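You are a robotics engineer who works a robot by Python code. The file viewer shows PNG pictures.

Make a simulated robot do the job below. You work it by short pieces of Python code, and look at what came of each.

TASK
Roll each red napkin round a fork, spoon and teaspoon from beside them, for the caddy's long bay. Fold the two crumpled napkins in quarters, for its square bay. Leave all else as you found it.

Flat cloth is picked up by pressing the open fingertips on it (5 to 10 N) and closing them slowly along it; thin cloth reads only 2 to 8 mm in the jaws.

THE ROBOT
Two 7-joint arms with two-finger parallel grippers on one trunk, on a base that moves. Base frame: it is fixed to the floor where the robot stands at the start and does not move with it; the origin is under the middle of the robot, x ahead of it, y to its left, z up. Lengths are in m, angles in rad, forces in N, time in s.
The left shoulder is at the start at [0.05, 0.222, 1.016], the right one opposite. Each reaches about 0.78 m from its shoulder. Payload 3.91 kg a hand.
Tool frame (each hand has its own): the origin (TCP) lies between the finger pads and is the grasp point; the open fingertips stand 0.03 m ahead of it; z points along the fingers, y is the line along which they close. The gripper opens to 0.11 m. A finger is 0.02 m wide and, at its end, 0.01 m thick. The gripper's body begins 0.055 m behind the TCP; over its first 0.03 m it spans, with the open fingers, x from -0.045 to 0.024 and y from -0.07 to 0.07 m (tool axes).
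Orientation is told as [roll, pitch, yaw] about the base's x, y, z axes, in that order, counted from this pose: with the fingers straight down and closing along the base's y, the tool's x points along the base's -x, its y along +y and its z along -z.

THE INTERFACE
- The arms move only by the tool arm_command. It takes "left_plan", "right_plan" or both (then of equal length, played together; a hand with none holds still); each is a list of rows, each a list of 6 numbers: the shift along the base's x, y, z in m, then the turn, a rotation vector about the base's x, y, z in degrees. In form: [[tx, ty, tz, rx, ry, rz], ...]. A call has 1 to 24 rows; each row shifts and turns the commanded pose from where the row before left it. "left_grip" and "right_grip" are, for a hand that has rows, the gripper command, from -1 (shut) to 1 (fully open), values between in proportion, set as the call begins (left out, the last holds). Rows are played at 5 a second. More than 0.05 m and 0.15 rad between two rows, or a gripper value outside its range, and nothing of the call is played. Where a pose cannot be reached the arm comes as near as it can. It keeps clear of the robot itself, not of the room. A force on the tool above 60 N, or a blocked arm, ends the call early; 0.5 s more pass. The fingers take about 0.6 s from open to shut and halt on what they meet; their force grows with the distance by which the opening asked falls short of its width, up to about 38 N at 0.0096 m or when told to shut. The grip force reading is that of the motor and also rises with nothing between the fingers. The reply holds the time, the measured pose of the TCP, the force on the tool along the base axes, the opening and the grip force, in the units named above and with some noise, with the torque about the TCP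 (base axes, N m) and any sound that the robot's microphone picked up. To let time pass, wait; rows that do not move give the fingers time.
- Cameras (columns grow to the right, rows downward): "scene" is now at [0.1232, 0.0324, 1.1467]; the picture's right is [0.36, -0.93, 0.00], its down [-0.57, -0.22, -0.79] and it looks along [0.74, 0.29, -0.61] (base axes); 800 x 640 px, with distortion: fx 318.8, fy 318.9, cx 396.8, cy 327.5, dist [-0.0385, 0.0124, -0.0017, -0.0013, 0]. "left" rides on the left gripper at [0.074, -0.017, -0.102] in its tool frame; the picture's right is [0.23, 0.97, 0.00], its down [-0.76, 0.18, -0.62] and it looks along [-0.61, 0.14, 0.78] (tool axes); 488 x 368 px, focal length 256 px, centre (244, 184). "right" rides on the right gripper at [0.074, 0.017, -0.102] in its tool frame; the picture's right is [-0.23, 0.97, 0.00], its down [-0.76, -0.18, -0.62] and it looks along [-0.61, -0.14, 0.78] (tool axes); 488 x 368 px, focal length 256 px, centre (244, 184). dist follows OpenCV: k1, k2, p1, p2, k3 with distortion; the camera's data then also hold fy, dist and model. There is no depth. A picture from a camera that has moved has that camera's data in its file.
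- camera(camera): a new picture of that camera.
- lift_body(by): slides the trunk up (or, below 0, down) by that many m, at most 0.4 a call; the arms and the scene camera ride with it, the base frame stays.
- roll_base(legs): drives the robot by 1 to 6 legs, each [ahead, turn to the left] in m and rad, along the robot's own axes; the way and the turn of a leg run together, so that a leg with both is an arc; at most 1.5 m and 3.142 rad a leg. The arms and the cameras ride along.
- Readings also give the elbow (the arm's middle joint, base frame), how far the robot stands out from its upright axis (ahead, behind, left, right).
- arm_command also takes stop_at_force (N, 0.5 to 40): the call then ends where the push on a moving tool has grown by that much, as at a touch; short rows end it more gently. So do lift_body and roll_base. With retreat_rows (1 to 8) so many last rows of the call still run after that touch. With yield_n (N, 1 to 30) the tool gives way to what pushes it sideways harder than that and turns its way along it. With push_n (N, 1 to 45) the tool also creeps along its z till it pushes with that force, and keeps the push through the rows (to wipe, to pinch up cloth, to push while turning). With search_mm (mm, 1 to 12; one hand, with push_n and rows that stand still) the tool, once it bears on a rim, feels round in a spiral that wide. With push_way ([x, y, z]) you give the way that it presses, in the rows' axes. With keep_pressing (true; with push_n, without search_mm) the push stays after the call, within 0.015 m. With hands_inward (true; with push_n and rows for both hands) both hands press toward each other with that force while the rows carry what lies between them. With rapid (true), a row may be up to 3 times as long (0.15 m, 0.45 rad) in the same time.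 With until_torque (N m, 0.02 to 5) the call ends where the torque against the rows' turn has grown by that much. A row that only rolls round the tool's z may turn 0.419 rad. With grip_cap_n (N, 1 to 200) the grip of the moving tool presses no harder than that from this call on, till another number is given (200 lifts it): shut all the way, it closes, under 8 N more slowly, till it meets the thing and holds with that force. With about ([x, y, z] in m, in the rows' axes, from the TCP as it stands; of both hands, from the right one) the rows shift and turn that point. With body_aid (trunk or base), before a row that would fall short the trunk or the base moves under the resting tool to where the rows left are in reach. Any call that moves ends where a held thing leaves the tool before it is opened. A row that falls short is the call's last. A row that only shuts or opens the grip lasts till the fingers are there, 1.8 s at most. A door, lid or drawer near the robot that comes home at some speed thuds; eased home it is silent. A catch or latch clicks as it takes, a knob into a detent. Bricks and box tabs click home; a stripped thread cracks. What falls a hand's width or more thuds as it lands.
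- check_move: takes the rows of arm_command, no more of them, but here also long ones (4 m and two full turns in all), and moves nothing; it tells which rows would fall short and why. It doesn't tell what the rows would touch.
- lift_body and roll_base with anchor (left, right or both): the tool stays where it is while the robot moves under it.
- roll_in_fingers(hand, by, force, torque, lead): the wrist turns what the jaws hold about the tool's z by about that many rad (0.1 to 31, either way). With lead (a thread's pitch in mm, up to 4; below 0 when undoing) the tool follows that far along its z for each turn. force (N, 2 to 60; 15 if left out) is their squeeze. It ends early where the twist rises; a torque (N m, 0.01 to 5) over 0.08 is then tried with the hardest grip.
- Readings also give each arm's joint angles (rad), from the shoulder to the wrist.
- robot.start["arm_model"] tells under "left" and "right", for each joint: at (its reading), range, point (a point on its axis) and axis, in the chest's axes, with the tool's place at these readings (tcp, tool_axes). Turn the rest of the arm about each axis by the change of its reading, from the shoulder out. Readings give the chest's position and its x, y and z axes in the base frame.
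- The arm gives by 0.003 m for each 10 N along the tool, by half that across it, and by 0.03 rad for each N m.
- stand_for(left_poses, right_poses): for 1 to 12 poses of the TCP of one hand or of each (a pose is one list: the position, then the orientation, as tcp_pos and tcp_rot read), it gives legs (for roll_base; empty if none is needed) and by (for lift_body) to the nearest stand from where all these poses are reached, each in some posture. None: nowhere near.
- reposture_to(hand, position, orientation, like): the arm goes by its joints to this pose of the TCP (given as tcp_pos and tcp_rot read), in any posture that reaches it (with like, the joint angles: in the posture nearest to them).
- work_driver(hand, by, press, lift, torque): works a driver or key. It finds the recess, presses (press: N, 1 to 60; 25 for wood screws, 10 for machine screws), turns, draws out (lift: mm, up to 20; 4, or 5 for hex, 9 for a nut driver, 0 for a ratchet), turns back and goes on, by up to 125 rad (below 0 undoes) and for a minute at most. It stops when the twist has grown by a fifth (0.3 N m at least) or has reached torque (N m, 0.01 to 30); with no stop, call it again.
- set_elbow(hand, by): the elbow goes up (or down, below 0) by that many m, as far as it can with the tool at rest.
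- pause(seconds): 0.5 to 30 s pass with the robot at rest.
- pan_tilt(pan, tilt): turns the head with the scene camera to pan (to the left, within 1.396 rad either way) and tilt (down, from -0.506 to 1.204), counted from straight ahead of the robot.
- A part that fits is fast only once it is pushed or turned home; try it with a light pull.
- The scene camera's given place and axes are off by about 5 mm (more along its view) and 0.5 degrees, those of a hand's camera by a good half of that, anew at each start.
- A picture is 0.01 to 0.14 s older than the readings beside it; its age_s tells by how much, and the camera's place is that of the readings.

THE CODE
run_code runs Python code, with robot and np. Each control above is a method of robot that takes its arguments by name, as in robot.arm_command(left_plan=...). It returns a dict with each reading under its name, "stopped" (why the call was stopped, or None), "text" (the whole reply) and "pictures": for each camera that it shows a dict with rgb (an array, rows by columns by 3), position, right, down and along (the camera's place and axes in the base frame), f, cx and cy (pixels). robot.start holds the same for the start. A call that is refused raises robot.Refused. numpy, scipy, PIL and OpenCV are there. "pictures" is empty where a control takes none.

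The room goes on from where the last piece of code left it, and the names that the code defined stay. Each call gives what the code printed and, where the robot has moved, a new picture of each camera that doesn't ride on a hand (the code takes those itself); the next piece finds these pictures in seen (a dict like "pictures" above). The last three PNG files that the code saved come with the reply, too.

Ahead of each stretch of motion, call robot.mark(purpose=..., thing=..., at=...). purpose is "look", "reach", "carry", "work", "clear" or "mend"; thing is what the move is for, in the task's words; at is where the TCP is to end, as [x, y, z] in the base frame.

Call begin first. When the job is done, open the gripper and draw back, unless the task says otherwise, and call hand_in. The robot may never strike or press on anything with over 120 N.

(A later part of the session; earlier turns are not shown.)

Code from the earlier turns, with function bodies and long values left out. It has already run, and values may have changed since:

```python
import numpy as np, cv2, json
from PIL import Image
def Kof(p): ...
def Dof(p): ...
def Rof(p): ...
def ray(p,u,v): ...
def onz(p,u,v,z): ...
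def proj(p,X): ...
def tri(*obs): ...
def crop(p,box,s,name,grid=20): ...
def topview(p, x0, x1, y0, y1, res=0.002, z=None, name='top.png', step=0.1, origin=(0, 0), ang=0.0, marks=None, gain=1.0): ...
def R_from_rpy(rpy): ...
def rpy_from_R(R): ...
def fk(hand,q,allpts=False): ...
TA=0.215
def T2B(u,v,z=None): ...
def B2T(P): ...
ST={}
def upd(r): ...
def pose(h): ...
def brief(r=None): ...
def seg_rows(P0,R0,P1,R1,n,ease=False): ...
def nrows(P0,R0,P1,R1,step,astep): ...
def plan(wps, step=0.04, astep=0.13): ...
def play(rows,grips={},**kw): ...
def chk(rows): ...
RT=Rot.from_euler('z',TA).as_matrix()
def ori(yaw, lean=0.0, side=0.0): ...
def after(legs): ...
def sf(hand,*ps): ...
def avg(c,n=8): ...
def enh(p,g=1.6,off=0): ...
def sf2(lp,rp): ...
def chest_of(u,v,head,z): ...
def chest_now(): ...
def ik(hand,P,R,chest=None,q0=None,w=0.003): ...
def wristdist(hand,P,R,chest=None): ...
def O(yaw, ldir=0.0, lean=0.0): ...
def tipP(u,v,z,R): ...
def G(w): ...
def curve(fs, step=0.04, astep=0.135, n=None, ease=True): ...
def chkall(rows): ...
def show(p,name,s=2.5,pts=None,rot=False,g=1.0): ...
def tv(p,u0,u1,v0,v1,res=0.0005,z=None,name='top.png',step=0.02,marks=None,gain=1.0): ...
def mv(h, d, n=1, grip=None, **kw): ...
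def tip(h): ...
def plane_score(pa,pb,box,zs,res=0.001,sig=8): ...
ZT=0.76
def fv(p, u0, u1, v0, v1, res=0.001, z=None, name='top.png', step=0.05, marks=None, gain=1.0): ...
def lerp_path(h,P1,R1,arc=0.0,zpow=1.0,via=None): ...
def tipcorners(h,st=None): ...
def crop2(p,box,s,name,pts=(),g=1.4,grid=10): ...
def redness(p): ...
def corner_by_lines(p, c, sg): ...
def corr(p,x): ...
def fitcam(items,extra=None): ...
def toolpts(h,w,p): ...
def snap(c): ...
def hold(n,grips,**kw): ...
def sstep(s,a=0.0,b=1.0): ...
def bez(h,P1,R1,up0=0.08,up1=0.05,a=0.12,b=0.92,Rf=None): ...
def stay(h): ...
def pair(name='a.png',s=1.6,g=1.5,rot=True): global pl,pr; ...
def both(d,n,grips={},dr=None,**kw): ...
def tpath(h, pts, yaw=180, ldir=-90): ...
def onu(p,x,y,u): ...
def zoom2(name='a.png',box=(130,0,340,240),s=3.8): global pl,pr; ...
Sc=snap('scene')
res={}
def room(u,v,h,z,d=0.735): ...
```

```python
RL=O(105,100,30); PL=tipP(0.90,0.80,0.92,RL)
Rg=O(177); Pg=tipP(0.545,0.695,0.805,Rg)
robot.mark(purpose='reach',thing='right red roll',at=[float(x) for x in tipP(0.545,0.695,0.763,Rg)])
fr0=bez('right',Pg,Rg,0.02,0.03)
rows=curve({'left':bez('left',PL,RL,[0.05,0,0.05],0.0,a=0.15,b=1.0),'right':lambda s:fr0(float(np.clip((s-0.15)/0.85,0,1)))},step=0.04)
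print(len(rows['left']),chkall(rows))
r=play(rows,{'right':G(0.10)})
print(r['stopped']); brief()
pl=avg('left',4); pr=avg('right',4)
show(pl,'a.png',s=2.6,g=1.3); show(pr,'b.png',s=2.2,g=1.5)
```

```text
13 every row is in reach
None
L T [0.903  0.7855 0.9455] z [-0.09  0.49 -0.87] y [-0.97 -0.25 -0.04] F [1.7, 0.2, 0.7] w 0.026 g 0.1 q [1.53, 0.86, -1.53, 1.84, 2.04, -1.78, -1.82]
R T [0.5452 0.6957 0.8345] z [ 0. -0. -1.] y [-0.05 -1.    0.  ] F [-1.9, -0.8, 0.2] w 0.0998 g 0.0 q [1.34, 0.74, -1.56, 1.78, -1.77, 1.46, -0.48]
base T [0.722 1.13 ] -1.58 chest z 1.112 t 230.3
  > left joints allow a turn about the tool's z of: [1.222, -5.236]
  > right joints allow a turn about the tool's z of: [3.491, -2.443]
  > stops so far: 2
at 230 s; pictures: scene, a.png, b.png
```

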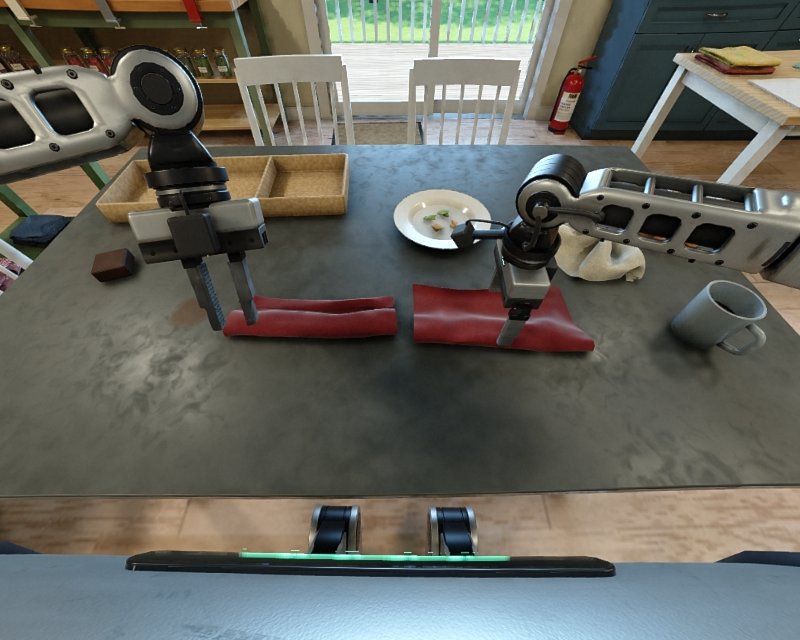

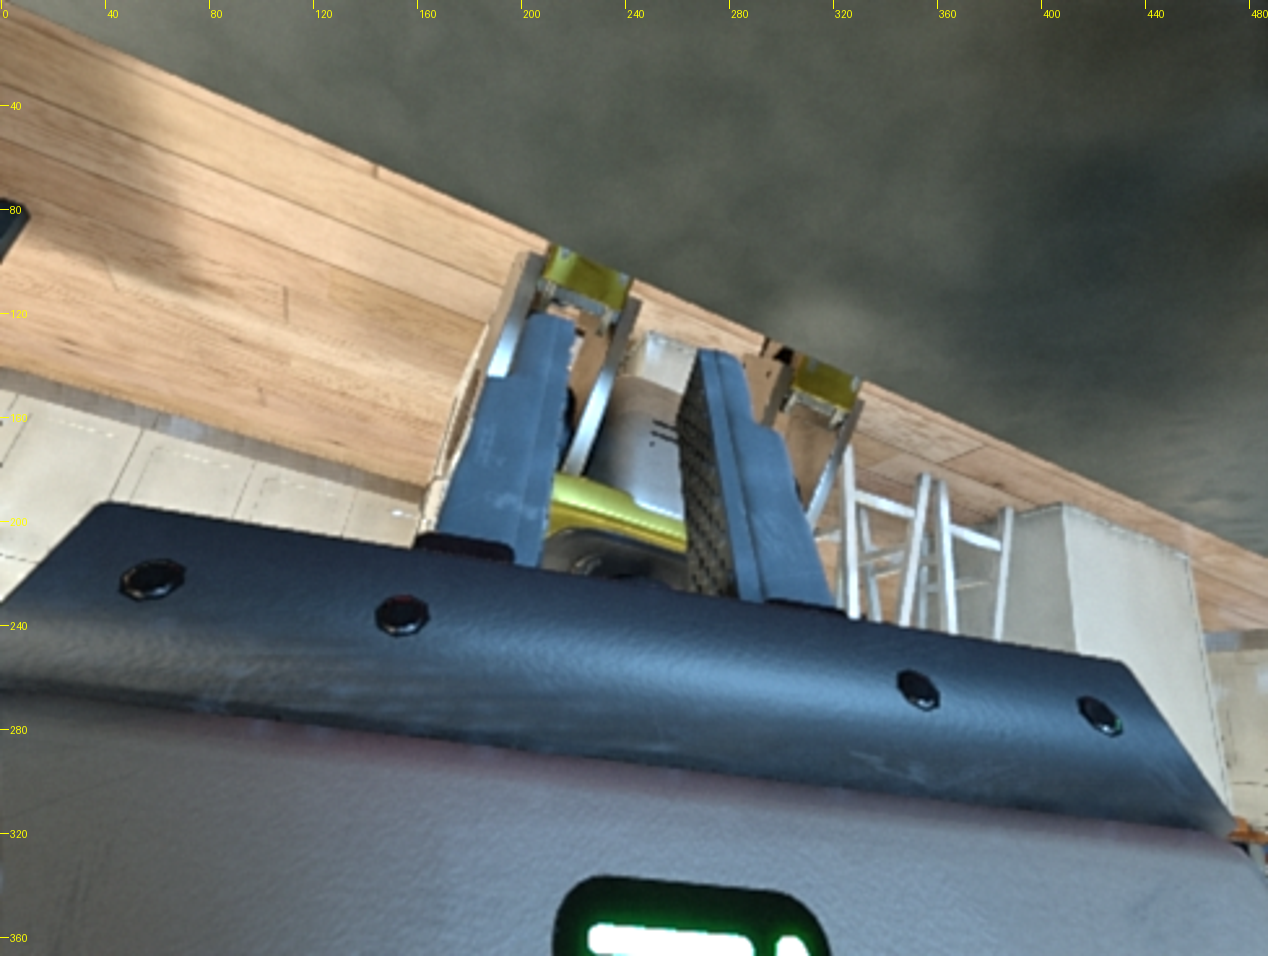

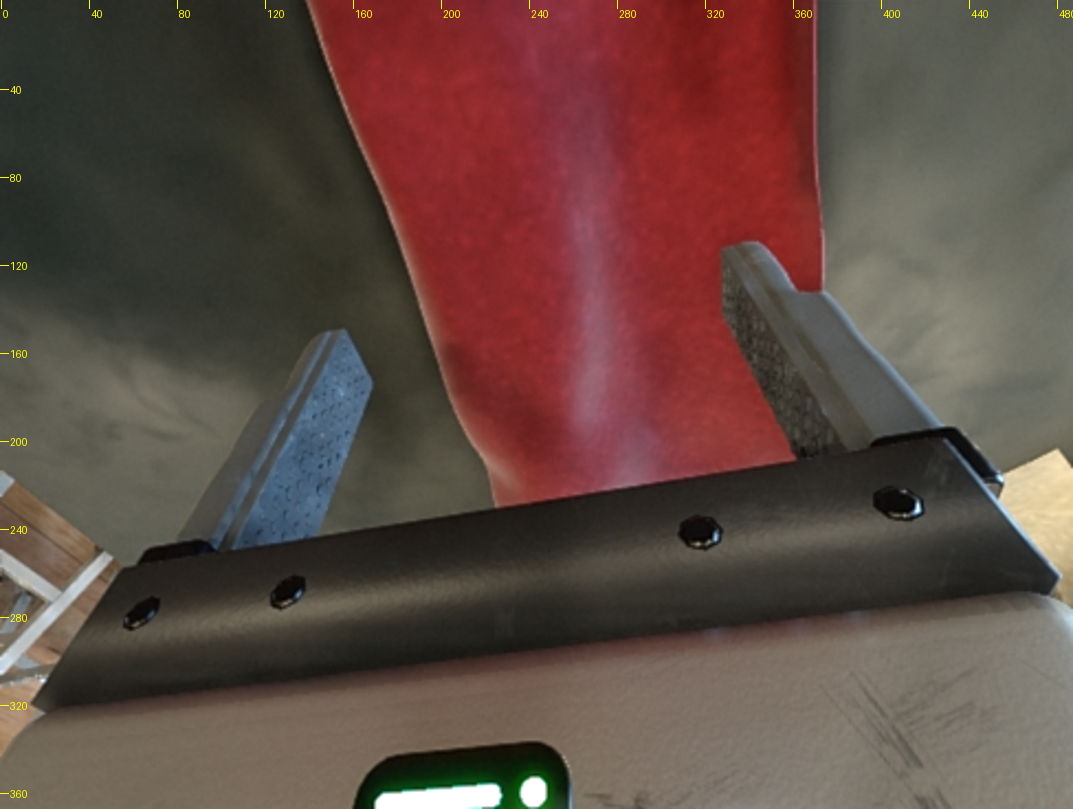

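```python
crop(pl,(140,70,360,250),6,'a.png',grid=10)
def onv(p,x,y,v):
    o,d=ray(p,x,y); o=B2T(o); d=RT.T@d; return o+d*(v-o[1])/d[1]
for px in [(162,205),(167,180),(185,128),(199,97),(322,190),(331,152),(215,185),(250,130)]:
    print(px,[np.round(onv(pl,*px,v),3).tolist() for v in (1.0,1.05,1.10,1.15,1.2)])
for px in [(311,520),(361,520),(428,520),(475,520)]:
    print(px,[np.round(B2T(onz(Sc,*px,z)),3).tolist() for z in (0.4,0.5,0.6)])
```

```text
(162, 205) [[0.912, 1.0, 0.915], [0.908, 1.05, 0.902], [0.903, 1.1, 0.889], [0.898, 1.15, 0.877], [0.893, 1.2, 0.864]]
(167, 180) [[0.915, 1.0, 0.882], [0.911, 1.05, 0.864], [0.906, 1.1, 0.846], [0.902, 1.15, 0.828], [0.897, 1.2, 0.81]]
(185, 128) [[0.911, 1.0, 0.799], [0.906, 1.05, 0.769], [0.901, 1.1, 0.738], [0.896, 1.15, 0.707], [0.891, 1.2, 0.677]]
(199, 97) [[0.904, 1.0, 0.74], [0.898, 1.05, 0.7], [0.892, 1.1, 0.66], [0.885, 1.15, 0.62], [0.879, 1.2, 0.58]]
(322, 190) [[0.661, 1.0, 0.817], [0.618, 1.05, 0.789], [0.574, 1.1, 0.761], [0.53, 1.15, 0.733], [0.487, 1.2, 0.705]]
(331, 152) [[0.643, 1.0, 0.734], [0.597, 1.05, 0.693], [0.55, 1.1, 0.652], [0.503, 1.15, 0.611], [0.457, 1.2, 0.57]]
(215, 185) [[0.851, 1.0, 0.868], [0.837, 1.05, 0.848], [0.823, 1.1, 0.828], [0.808, 1.15, 0.808], [0.794, 1.2, 0.788]]
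(250, 130) [[0.813, 1.0, 0.759], [0.793, 1.05, 0.722], [0.772, 1.1, 0.685], [0.752, 1.15, 0.649], [0.732, 1.2, 0.612]]
(311, 520) [[0.901, 0.963, 0.4], [0.878, 0.969, 0.5], [0.855, 0.976, 0.6]]
(361, 520) [[0.79, 0.962, 0.4], [0.78, 0.969, 0.5], [0.77, 0.975, 0.6]]
(428, 520) [[0.641, 0.962, 0.4], [0.649, 0.969, 0.5], [0.658, 0.975, 0.6]]
(475, 520) [[0.536, 0.963, 0.4], [0.557, 0.969, 0.5], [0.579, 0.976, 0.6]]
at 230 s; pictures: a.png
```

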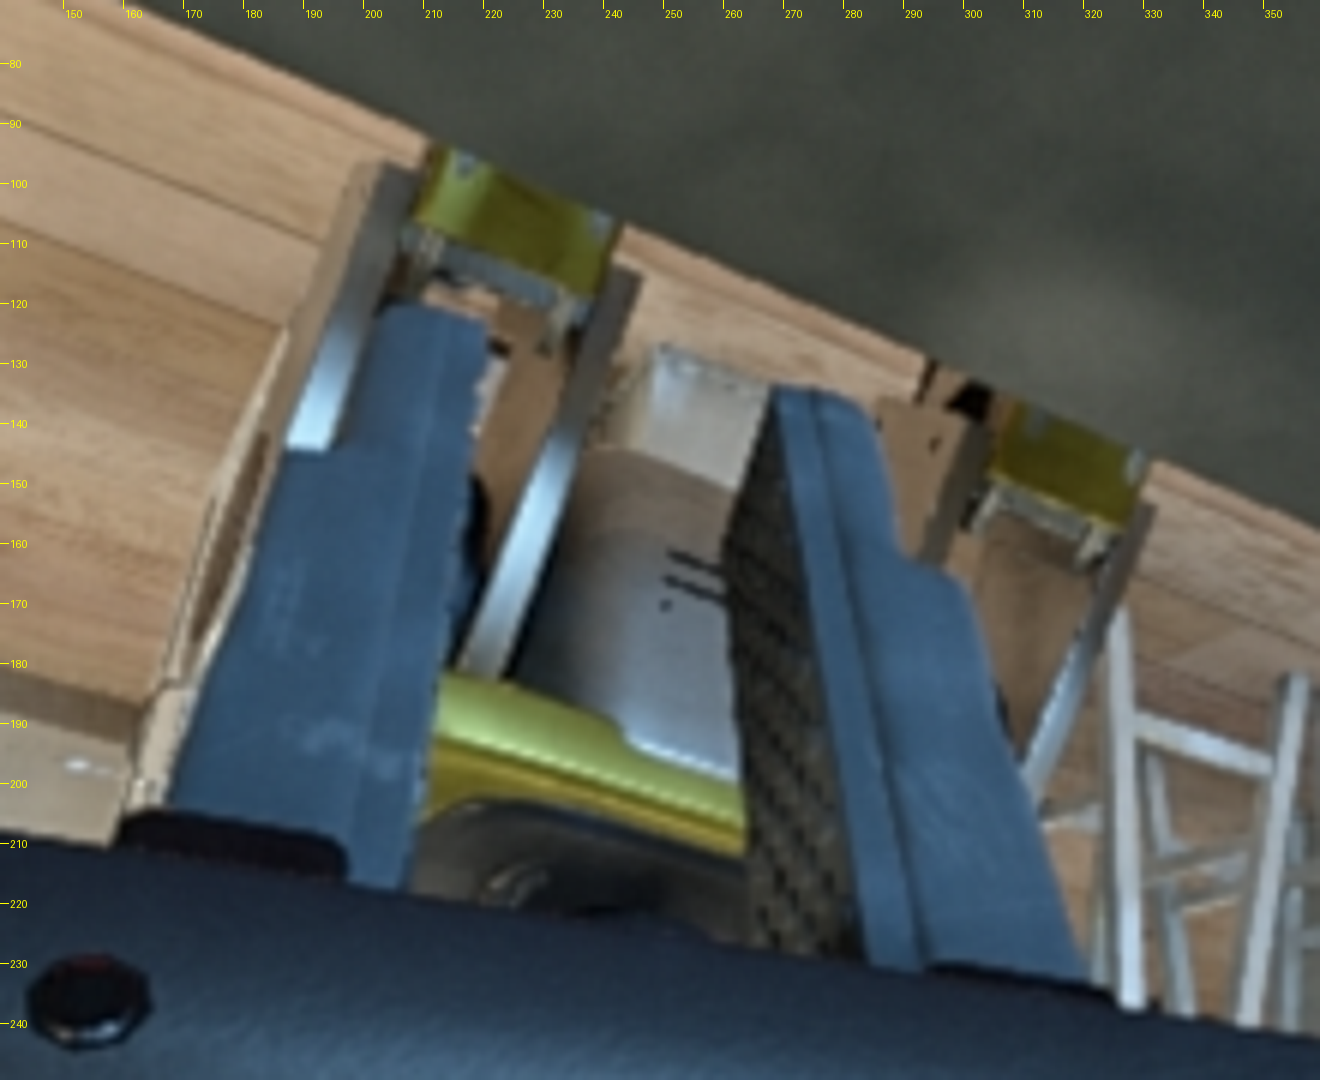

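```python
Sc=avg('scene',8)
crop(Sc,(85,135,365,235),5.5,'a.png',grid=10)
fv(pr,0.44,0.66,0.57,0.78,0.0003,z=0.77,name='b.png',step=0.02,gain=1.5)
```

```text
at 230 s; pictures: a.png, b.png
```

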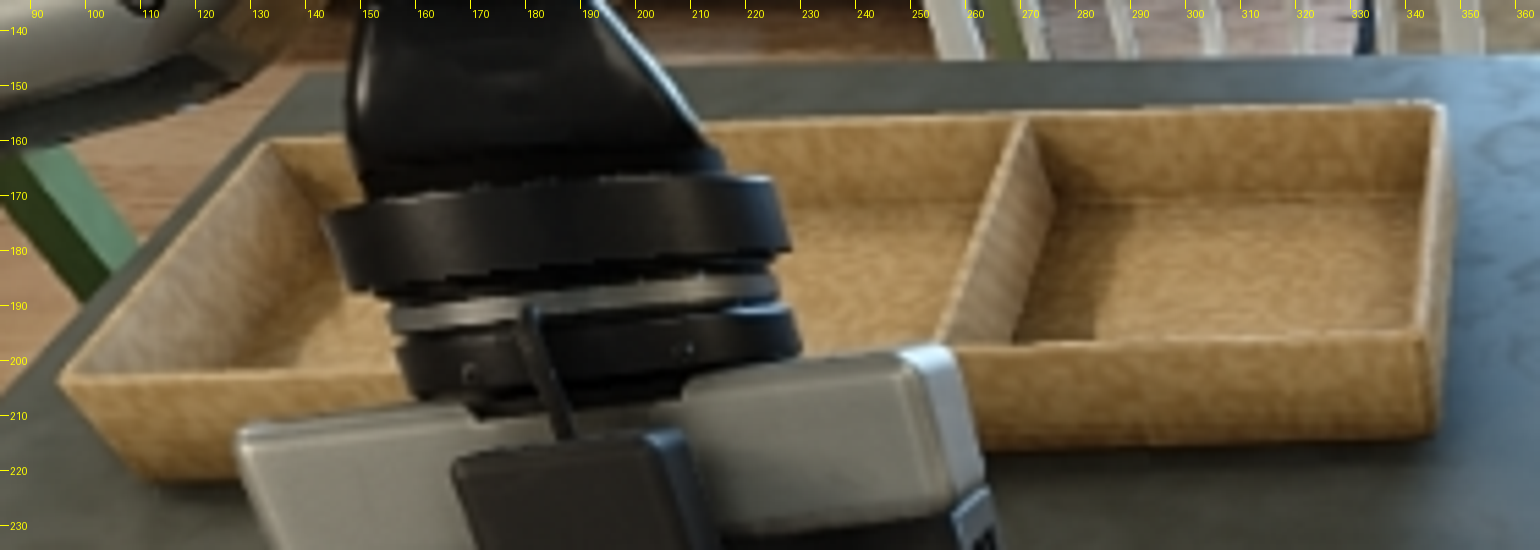

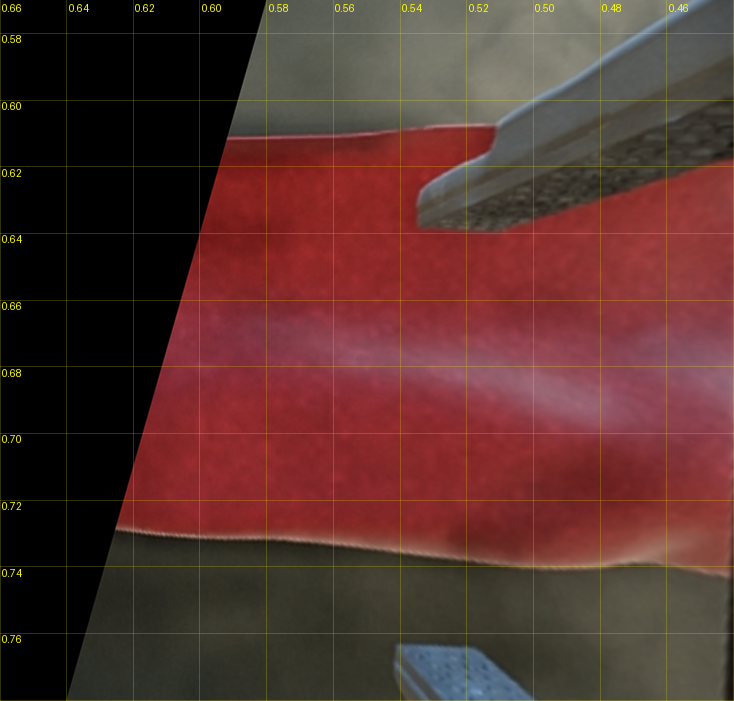

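```python
b1=B2T(onz(Sc,345,213.5,ZT)); b2=B2T(onz(Sc,110,221.5,ZT)); print('bottom near corners',b1.round(3),b2.round(3))
print('top near',onv(Sc,343.5,195.5,b1[1]).round(3),onv(Sc,95.5,203.5,b2[1]).round(3))
for z in (0.815,0.82,0.825):
    print(z,[B2T(onz(Sc,*p,z)).round(3)[:2].tolist() for p in [(343.5,195.5),(95.5,203.5),(347,153),(132,160),(271,155.5),(255.5,197)]])
for z in (0.763,0.766,0.77):
    print('floor far',z,[B2T(onz(Sc,*p,z)).round(3)[:2].tolist() for p in [(343,169.5),(276,171),(230,172)]])
```

```text
bottom near corners [0.834 0.358 0.76 ] [1.391 0.384 0.76 ]
top near [0.832 0.358 0.807] [1.389 0.384 0.808]
0.815 [[0.829, 0.371], [1.377, 0.396], [0.839, 0.179], [1.389, 0.206], [1.034, 0.19], [1.025, 0.375]]
0.82 [[0.828, 0.379], [1.369, 0.403], [0.838, 0.189], [1.38, 0.216], [1.03, 0.2], [1.021, 0.383]]
0.825 [[0.826, 0.387], [1.361, 0.411], [0.836, 0.199], [1.372, 0.226], [1.026, 0.21], [1.017, 0.391]]
floor far 0.763 [[0.858, 0.163], [1.041, 0.169], [1.167, 0.172]]
floor far 0.766 [[0.857, 0.169], [1.039, 0.175], [1.164, 0.178]]
floor far 0.77 [[0.856, 0.176], [1.036, 0.182], [1.16, 0.185]]
at 230 s; pictures: none, as the robot has not moved
```

```python
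rows=plan({'right':[(tipP(0.545,0.695,0.772,Rg),Rg),(tipP(0.545,0.695,0.763,Rg),Rg)]},step=[0.017,0.005])
r=play(rows); print(r['stopped']); brief()
p1=snap('right')
r=hold(6,{'right':-1},grip_cap_n=12); print(r['stopped']); brief()
p2=snap('right')
im=Image.fromarray(np.hstack([np.clip((p['rgb'][:270]/255.)**0.7*290,0,255).astype(np.uint8) for p in (p1,p2)])); im.resize((int(im.width*1.6),int(im.height*1.6)),Image.BICUBIC).save('a.png')
Sc=snap('scene'); fv(Sc,0.30,0.80,0.55,0.85,0.0005,name='b.png',step=0.05,gain=1.3)
```

```text
None
L T [0.9031 0.7853 0.9463] z [-0.09  0.49 -0.87] y [-0.97 -0.26 -0.04] F [1.3, 0.3, 0.8] w 0.026 g 0.1 q [1.54, 0.86, -1.53, 1.84, 2.04, -1.78, -1.82]
R T [0.5443 0.6952 0.793 ] z [ 0. -0. -1.] y [-0.05 -1.    0.  ] F [-1.8, -1.1, 0.6] w 0.0998 g 0.1 q [1.27, 0.72, -1.6, 1.73, -1.83, 1.38, -0.5]
base T [0.722 1.13 ] -1.58 chest z 1.112 t 231.6
  > right joints allow a turn about the tool's z of: [3.491, -2.443]
  > stops so far: 2
None
L T [0.903  0.7853 0.9463] z [-0.09  0.49 -0.87] y [-0.97 -0.26 -0.04] F [1.4, 0.2, 0.8] w 0.026 g 0.0 q [1.54, 0.86, -1.53, 1.84, 2.04, -1.78, -1.82]
R T [0.5447 0.6948 0.7935] z [ 0. -0. -1.] y [-0.05 -1.    0.  ] F [-0.7, -0.8, 3.8] w 0.0125 g 10.8 q [1.27, 0.72, -1.6, 1.73, -1.83, 1.38, -0.5]
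base T [0.722 1.13 ] -1.58 chest z 1.112 t 238.0
  > left_mean force: [1.39, 0.22, 0.81]
  > right_mean force: [-1.56, -0.85, 1.28]
  > right joints allow a turn about the tool's z of: [3.84, -2.443]
  > stops so far: 2
at 238 s; pictures: scene, a.png, b.png
```

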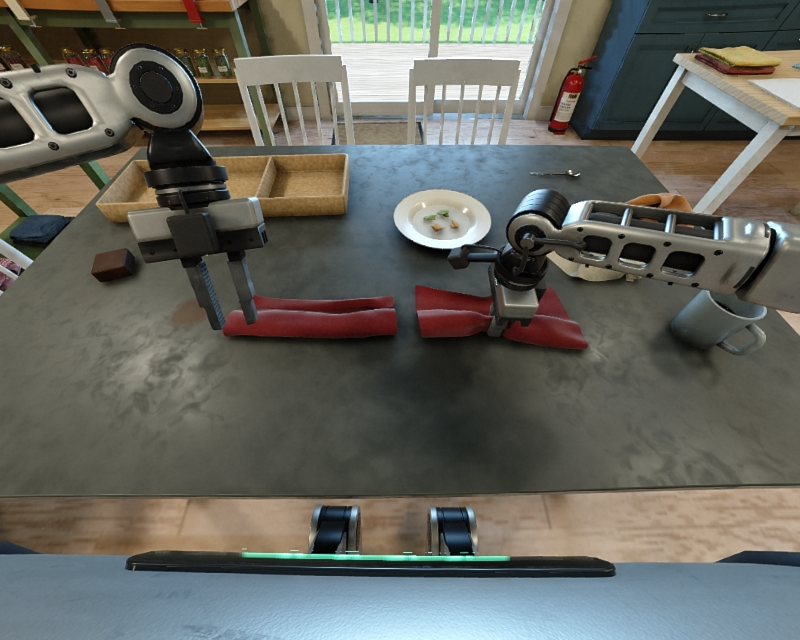

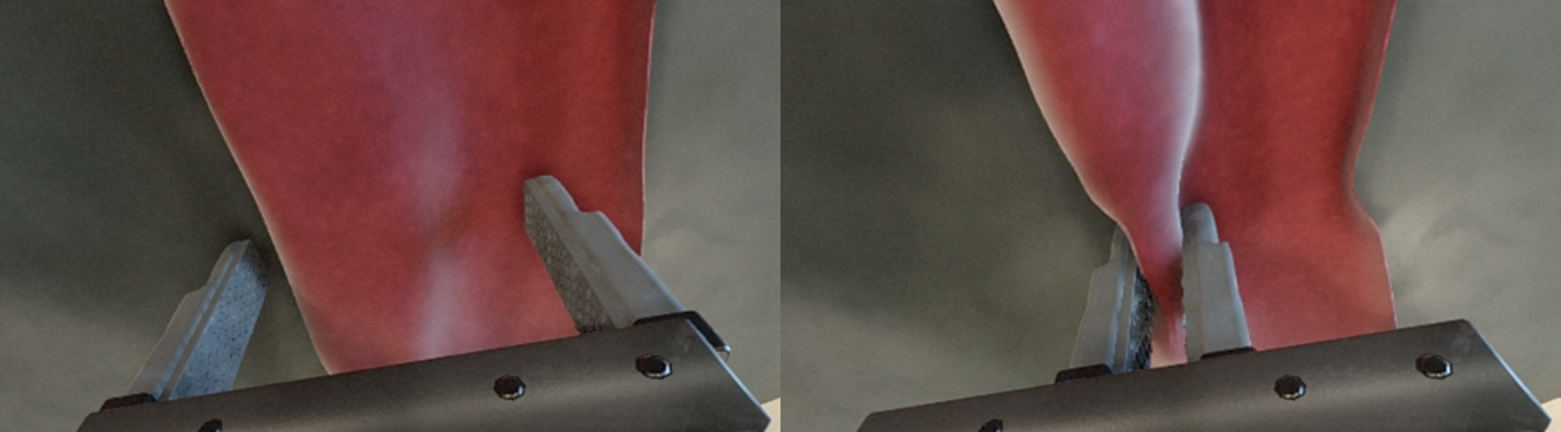

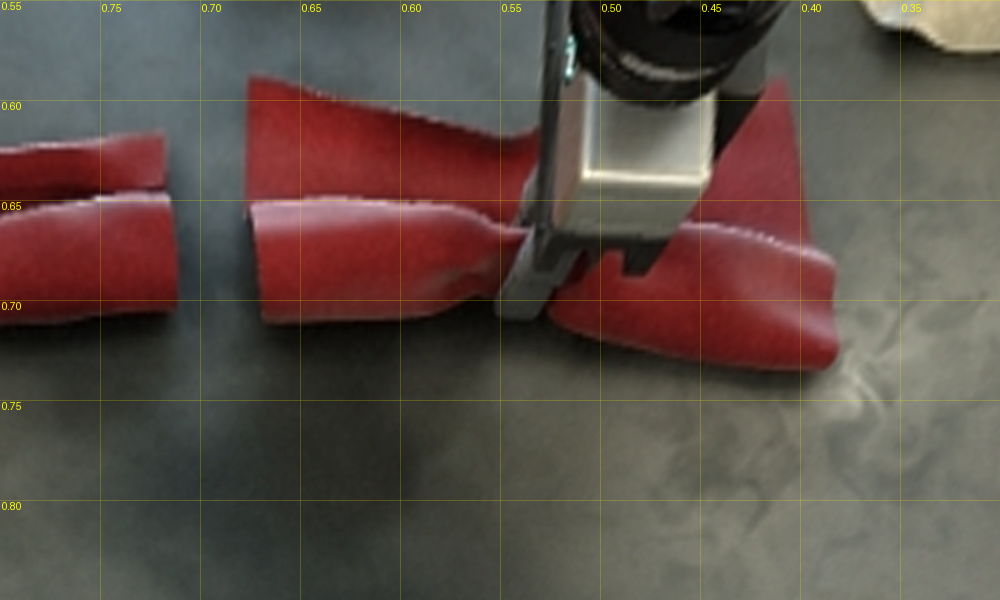

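```python
robot.mark(purpose='carry',thing='right red roll to the long bay',at=[float(x) for x in tipP(1.22,0.268,0.785,O(182.7,-87.3,31))])
rows=curve({'right':bez('right',tipP(0.55,0.72,0.88,Rg),Rg,0.06,-0.03)},step=0.02)
print(len(rows['right']),chkall(rows))
r=play(rows,{'right':-1},grip_cap_n=22); print(r['stopped']); brief()
pr=snap('right'); show(pr,'a.png',s=2,g=1.5)
Sc=snap('scene'); crop(Sc,(380,180,700,400),4,'b.png')
```

```text
8 every row is in reach
None
L T [0.903  0.7851 0.9461] z [-0.09  0.49 -0.87] y [-0.97 -0.25 -0.04] F [1.4, 0.3, 0.8] w 0.026 g 0.0 q [1.53, 0.86, -1.53, 1.84, 2.04, -1.78, -1.82]
R T [0.55   0.7203 0.9102] z [-0.  0. -1.] y [-0.05 -1.    0.  ] F [-1.0, -1.3, -3.8] w 0.0105 g 20.4 q [1.46, 0.78, -1.47, 1.93, -1.64, 1.62, -0.39]
base T [0.722 1.13 ] -1.58 chest z 1.112 t 240.2
  > right joints allow a turn about the tool's z of: [3.316, -2.618]
  > stops so far: 2
at 241 s; pictures: scene, a.png, b.png
```

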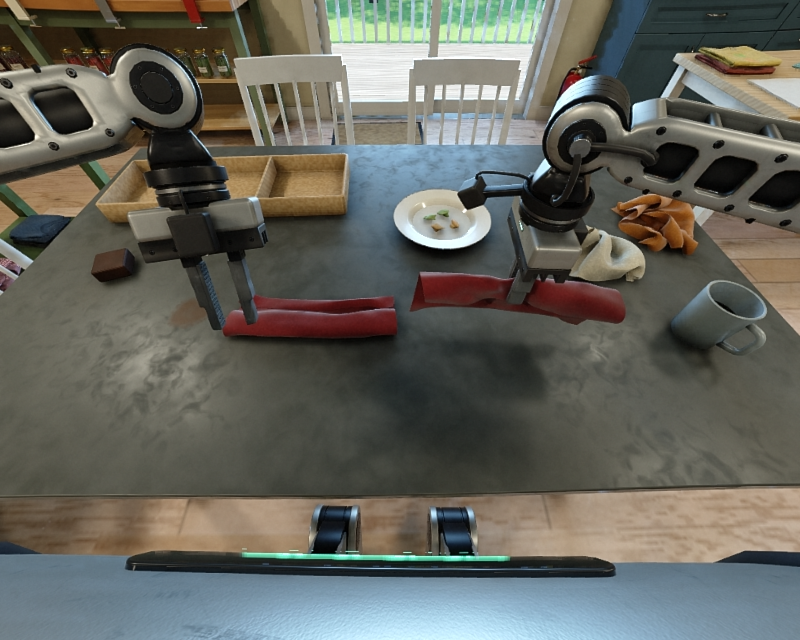

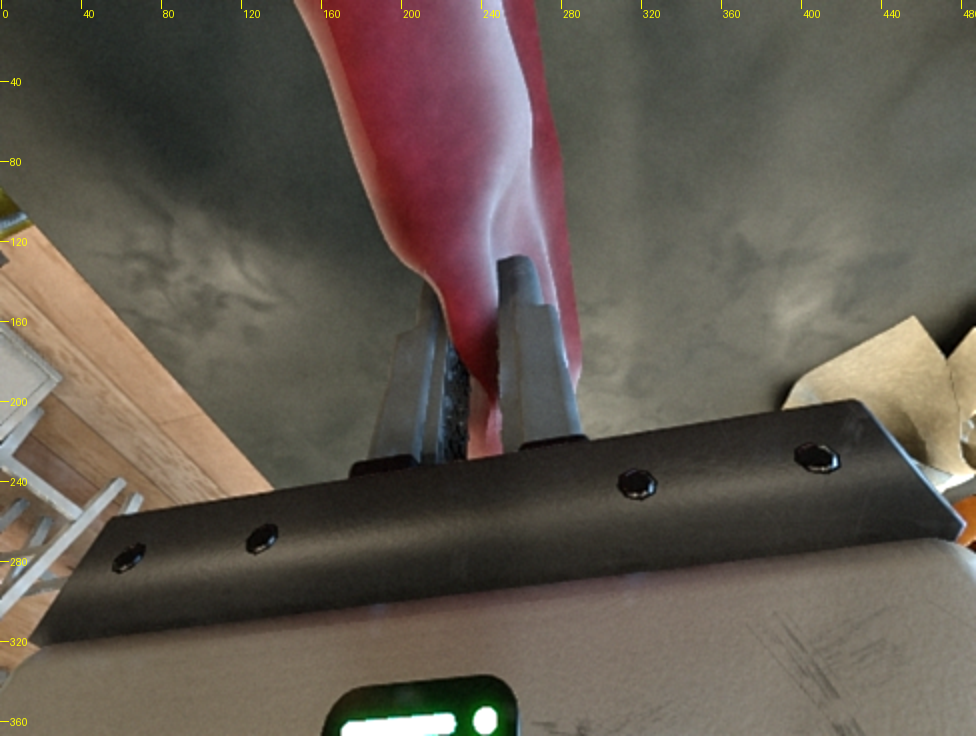

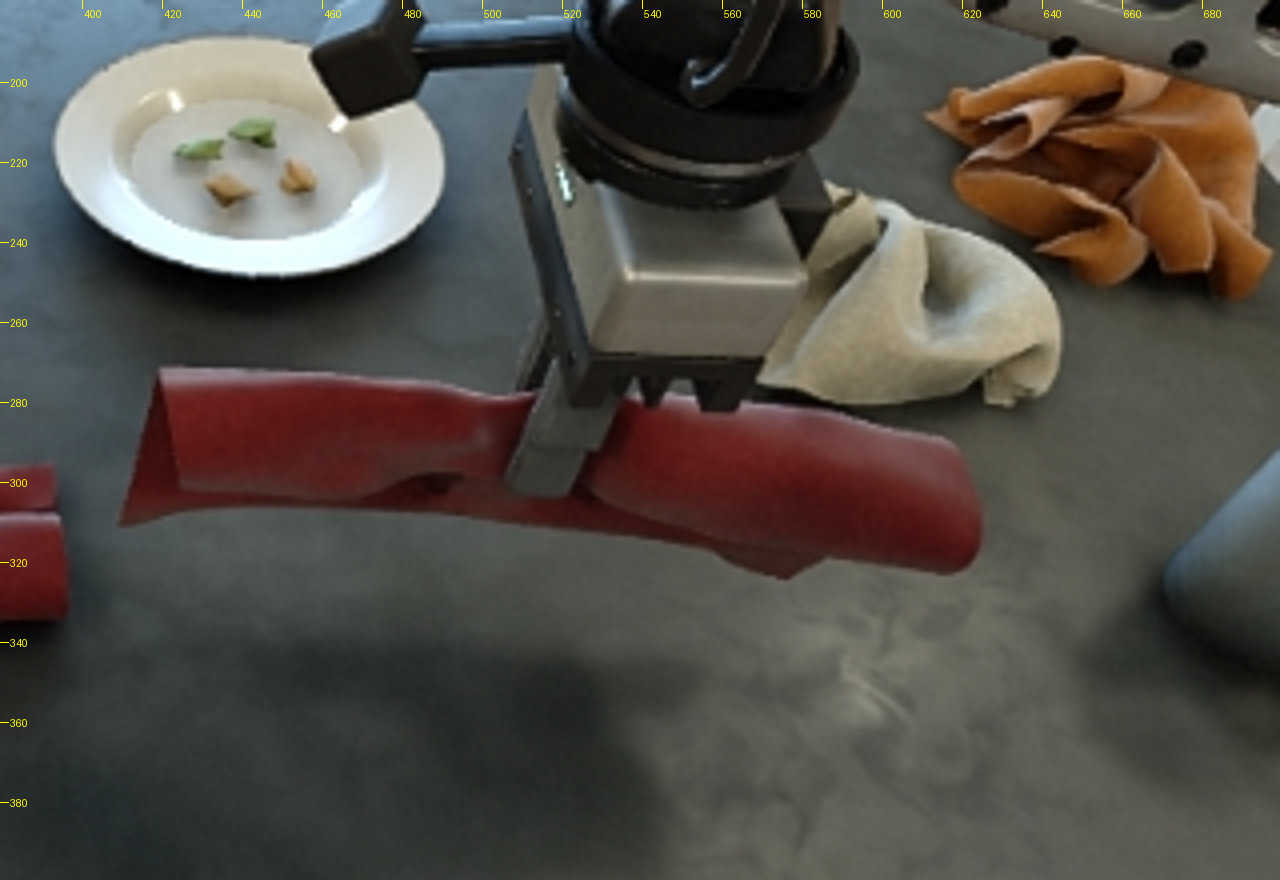

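```python
print(after([[-0.15,0.6],[0.223,0.98],[0.21,0]]))
r=upd(robot.roll_base(legs=[[-0.15,0.6]])); print(r['stopped']); brief()
x,y,a=ST['robot x, y, heading']; b=B2T([x,y]); hd=a-TA
rad=(b[1]-1.172)/(1-np.cos(hd)); leg=[float(-rad*hd),float(-hd)]; print(leg,after([leg]))
```

```text
(array([1.079, 1.171]), -0.0)
None
L T [1.0257 1.093  0.9461] z [-0.36  0.35 -0.87] y [-0.65 -0.76 -0.04] F [0.3, 1.1, -0.1] w 0.026 g 0.1 q [1.53, 0.86, -1.53, 1.84, 2.04, -1.78, -1.82]
R T [0.7739 0.8372 0.9098] z [-0. -0. -1.] y [ 0.53 -0.85  0.  ] F [-1.6, -0.9, -0.3] w 0.0104 g 20.2 q [1.45, 0.78, -1.47, 1.93, -1.64, 1.62, -0.39]
base T [0.677 1.27 ] -0.972 chest z 1.112 t 248.4
  > stops so far: 2
[0.21875396549707354, 0.972] (array([0.863, 1.172]), -0.0)
at 248 s; pictures: scene
```

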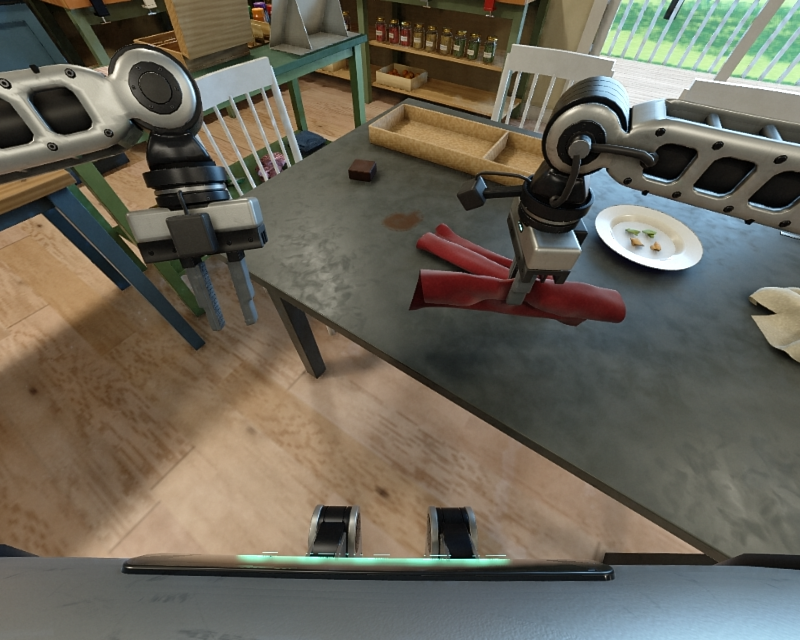

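```python
r=upd(robot.roll_base(legs=[leg])); print(r['stopped']); brief()
pl=avg('left',3); show(pl,'a.png',s=2.2,g=1.2)
```

```text
None
L T [1.2083 1.3575 0.9463] z [-0.49 -0.1  -0.87] y [ 0.26 -0.96 -0.04] F [0.4, 0.9, -0.1] w 0.026 g 0.1 q [1.53, 0.86, -1.53, 1.84, 2.04, -1.78, -1.82]
R T [1.2759 1.0051 0.9097] z [-0. -0. -1.] y [ 1.   -0.05 -0.  ] F [-0.2, 0.6, -1.5] w 0.0104 g 19.7 q [1.45, 0.78, -1.47, 1.93, -1.64, 1.62, -0.39]
base T [0.862 1.173] 0.001 chest z 1.112 t 252.2
  > stops so far: 2
at 252 s; pictures: scene, a.png
```

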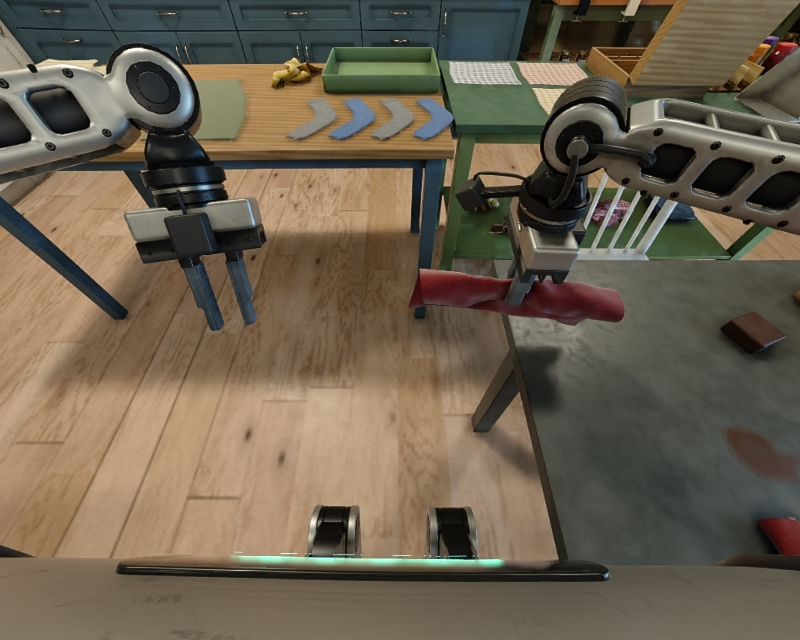

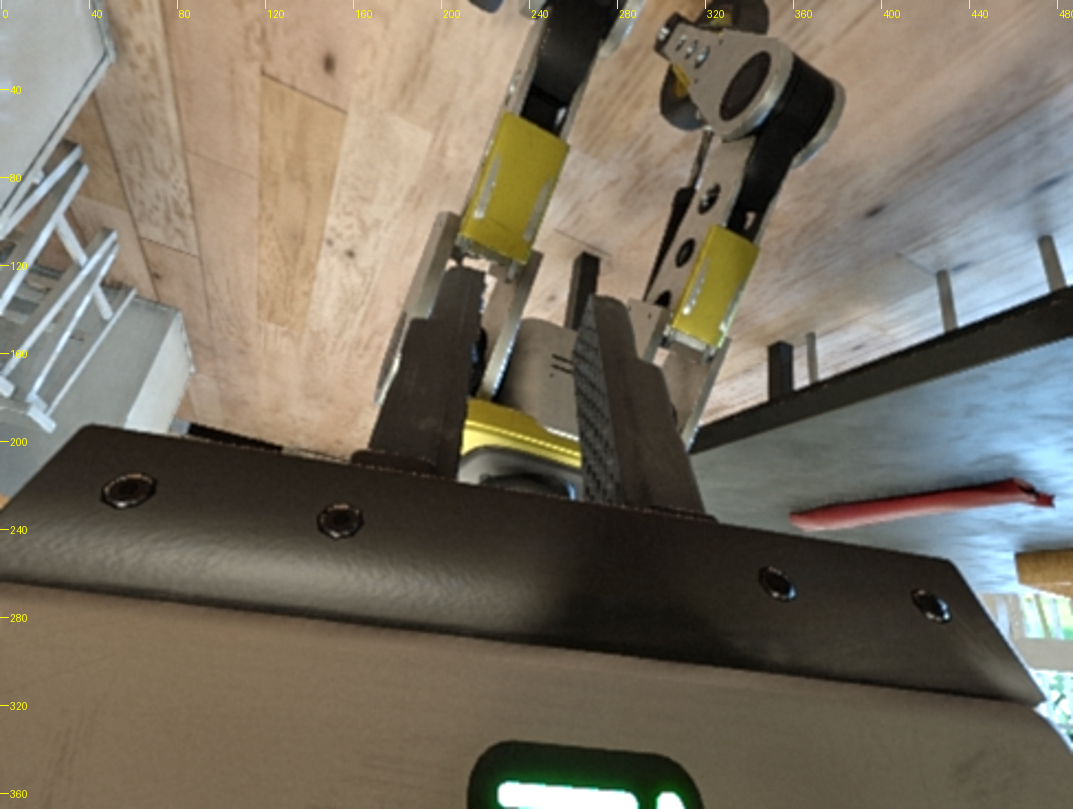

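```python
Sc=snap('scene'); print([B2T(onz(Sc,*p,ZT)).round(3).tolist() for p in [(516,345),(541,460),(566,555)]])
r=upd(robot.roll_base(legs=[[0.218,0.0]])); print(r['stopped']); brief()
r=upd(robot.pan_tilt(pan=-1.35,tilt=0.62)); print(r['stopped'])
r=upd(robot.lift_body(by=-0.09,anchor='right')); print(r['stopped']); brief()
```

```text
[[1.269, 0.962, 0.76], [1.081, 0.965, 0.76], [0.972, 0.961, 0.76]]
None
L T [1.4237 1.3559 0.9463] z [-0.49 -0.1  -0.87] y [ 0.26 -0.97 -0.04] F [0.2, 2.3, -1.0] w 0.026 g 0.1 q [1.53, 0.86, -1.53, 1.84, 2.04, -1.78, -1.82]
R T [1.4908 1.0038 0.9094] z [-0. -0. -1.] y [ 1.   -0.05  0.  ] F [0.7, -0.4, -2.4] w 0.0104 g 19.4 q [1.45, 0.78, -1.47, 1.93, -1.64, 1.62, -0.39]
base T [1.08 1.17] -0.006 chest z 1.112 t 254.5
  > stops so far: 2
None
None
L T [1.4246 1.3558 0.8571] z [-0.49 -0.1  -0.87] y [ 0.26 -0.96 -0.04] F [-0.2, 2.7, -0.4] w 0.026 g 0.1 q [1.54, 0.85, -1.53, 1.84, 2.05, -1.78, -1.82]
R T [1.4913 1.004  0.9104] z [-0. -0. -1.] y [ 1.   -0.05  0.  ] F [-0.5, -1.4, -1.8] w 0.0104 g 19.4 q [1.62, 0.76, -1.37, 1.89, -1.46, 1.78, -0.38]
base T [1.079 1.17 ] -0.005 chest z 1.0225 t 258.3
  > stops so far: 2
at 258 s; pictures: scene
```

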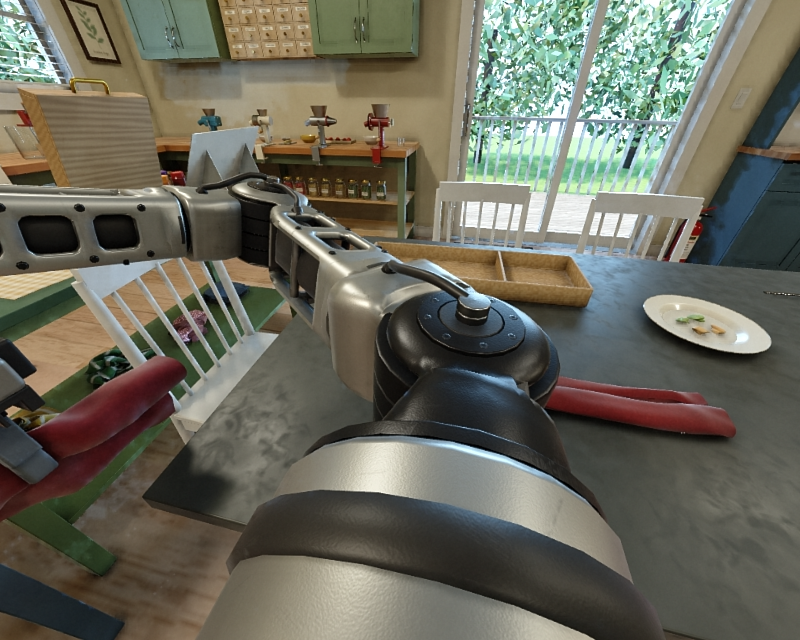

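```python
def Rb(l): return O(182.7,-87.3,l)
print([round(wristdist('right',tipP(1.23,v,z,Rb(l)),Rb(l)),3) for v,z,l in [(0.41,0.875,8),(0.33,0.835,19),(0.295,0.805,26),(0.268,0.782,31),(0.26,0.782,33)]])
rows=curve({'right':bez('right',tipP(1.223,0.40,0.872,Rb(9)),Rb(9),[0.0,-0.22,0.05],[0.08,0.18,0.06],a=0.05,b=0.95)},step=0.04,astep=0.11)
print(len(rows['right']),chkall(rows))
```

```text
[0.523, 0.557, 0.567, 0.579, 0.58]
19 every row is in reach
at 259 s; pictures: scene
```

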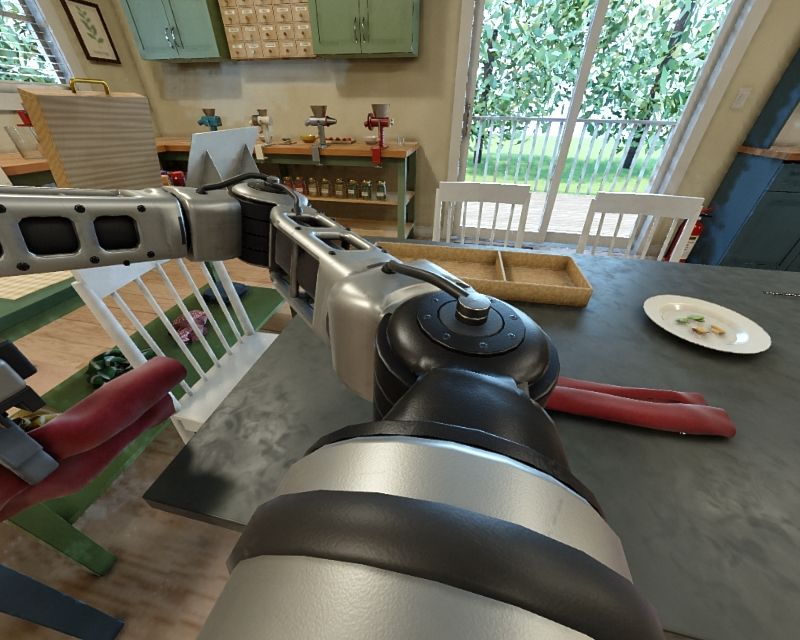

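```python
r=play(rows); print(r['stopped']); brief()
pr=avg('right',3); show(pr,'a.png',s=2.2,g=1.2,pts=[(1.031,0.364,0.808),(1.04,0.176,0.808),(1.2,0.376,0.808),(1.3,0.381,0.808),(1.2,0.183,0.808),(1.1,0.371,0.808)])
fv(pr,1.0,1.42,0.12,0.50,0.0006,z=0.808,name='b.png',step=0.05,gain=1.2)
```

```text
None
L T [1.4245 1.3556 0.8565] z [-0.49 -0.1  -0.87] y [ 0.26 -0.96 -0.04] F [0.3, 2.2, 1.0] w 0.026 g 0.1 q [1.54, 0.86, -1.54, 1.84, 2.05, -1.77, -1.82]
R T [1.2225 0.4046 0.9   ] z [ 0.01 -0.16 -0.99] y [ 0.05 -0.99  0.16] F [-0.1, -0.9, -0.3] w 0.0103 g 19.4 q [1.42, 1.91, -1.26, 1.05, -1.71, 1.61, -0.91]
base T [1.079 1.17 ] -0.005 chest z 1.0231 t 262.7
  > right joints allow a turn about the tool's z of: [3.84, -2.094]
  > stops so far: 2
at 263 s; pictures: scene, a.png, b.png
```

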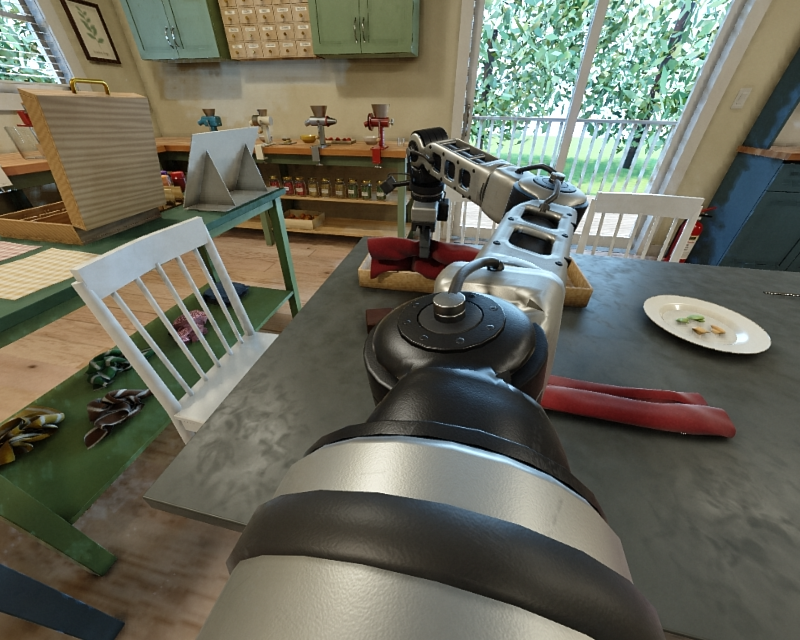

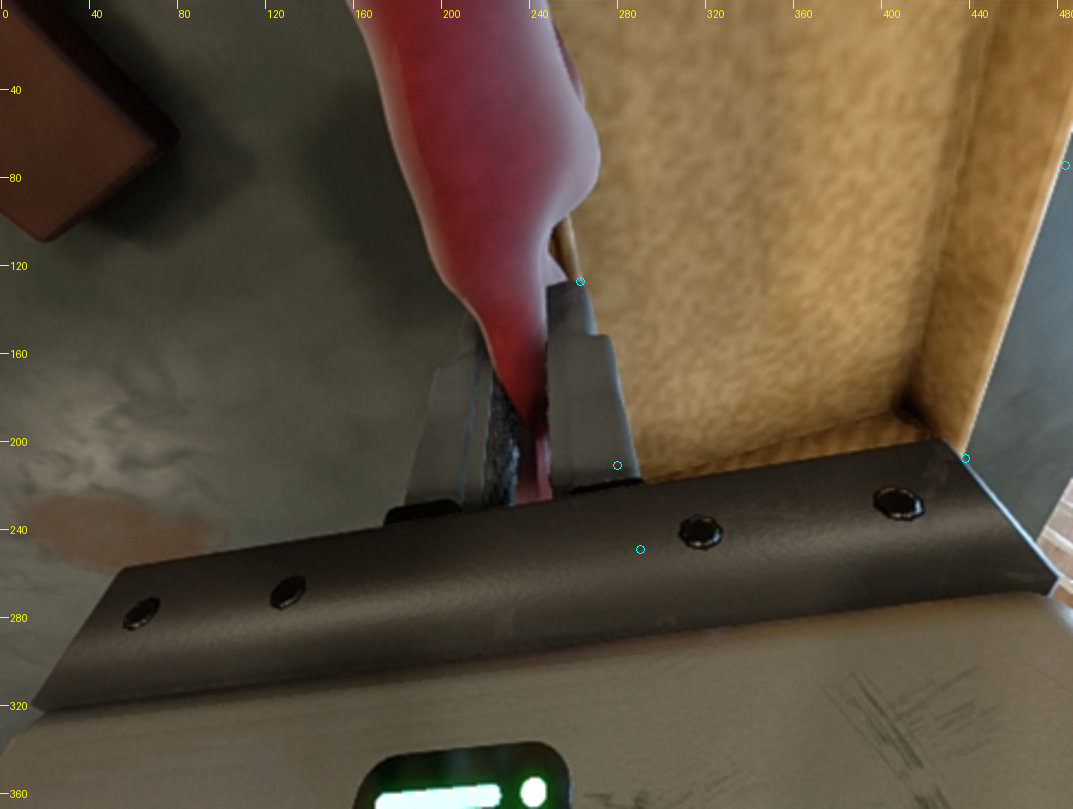

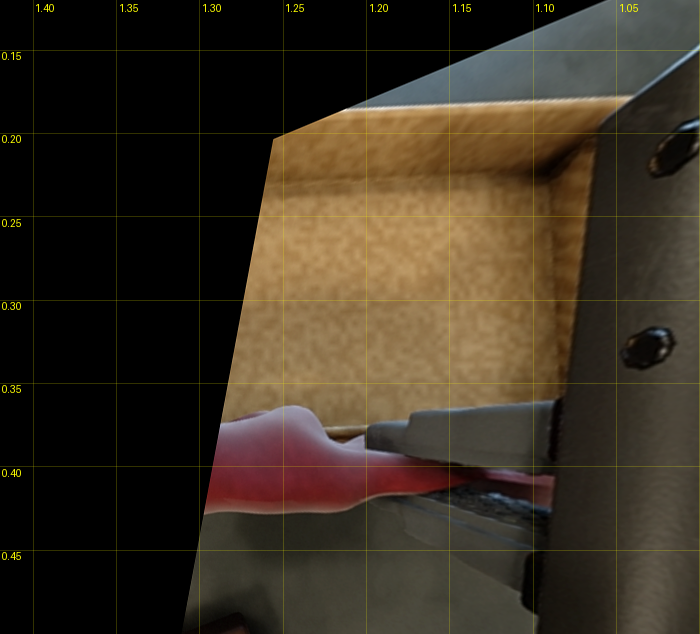

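```python
f=tpath('right',[(1.225,0.365,0.848,14),(1.226,0.33,0.826,20),(1.228,0.295,0.801,27),(1.229,0.266,0.784,32)],yaw=182.7,ldir=-87.3)
rows=curve({'right':f},step=0.018,astep=0.06)
print(len(rows['right']),chkall(rows))
r=play(rows); print(r['stopped']); brief()
pr=avg('right',3); show(pr,'a.png',s=2.2,g=1.2)
Sc=avg('scene',3); crop(Sc,(340,180,520,320),6,'b.png')
```

```text
10 every row is in reach
None
L T [1.4245 1.3556 0.8567] z [-0.49 -0.1  -0.87] y [ 0.26 -0.96 -0.04] F [0.2, 2.1, 1.1] w 0.026 g 0.1 q [1.54, 0.86, -1.54, 1.84, 2.05, -1.77, -1.82]
R T [1.2284 0.2818 0.8097] z [ 0.03 -0.53 -0.85] y [ 0.04 -0.85  0.53] F [0.4, 1.9, -1.2] w 0.0103 g 19.5 q [1.35, 1.63, -1.78, 0.5, -1.43, 0.87, -1.11]
base T [1.079 1.17 ] -0.005 chest z 1.0231 t 265.4
  > right joints allow a turn about the tool's z of: [4.014, -1.92]
  > stops so far: 2
at 265 s; pictures: scene, a.png, b.png
```

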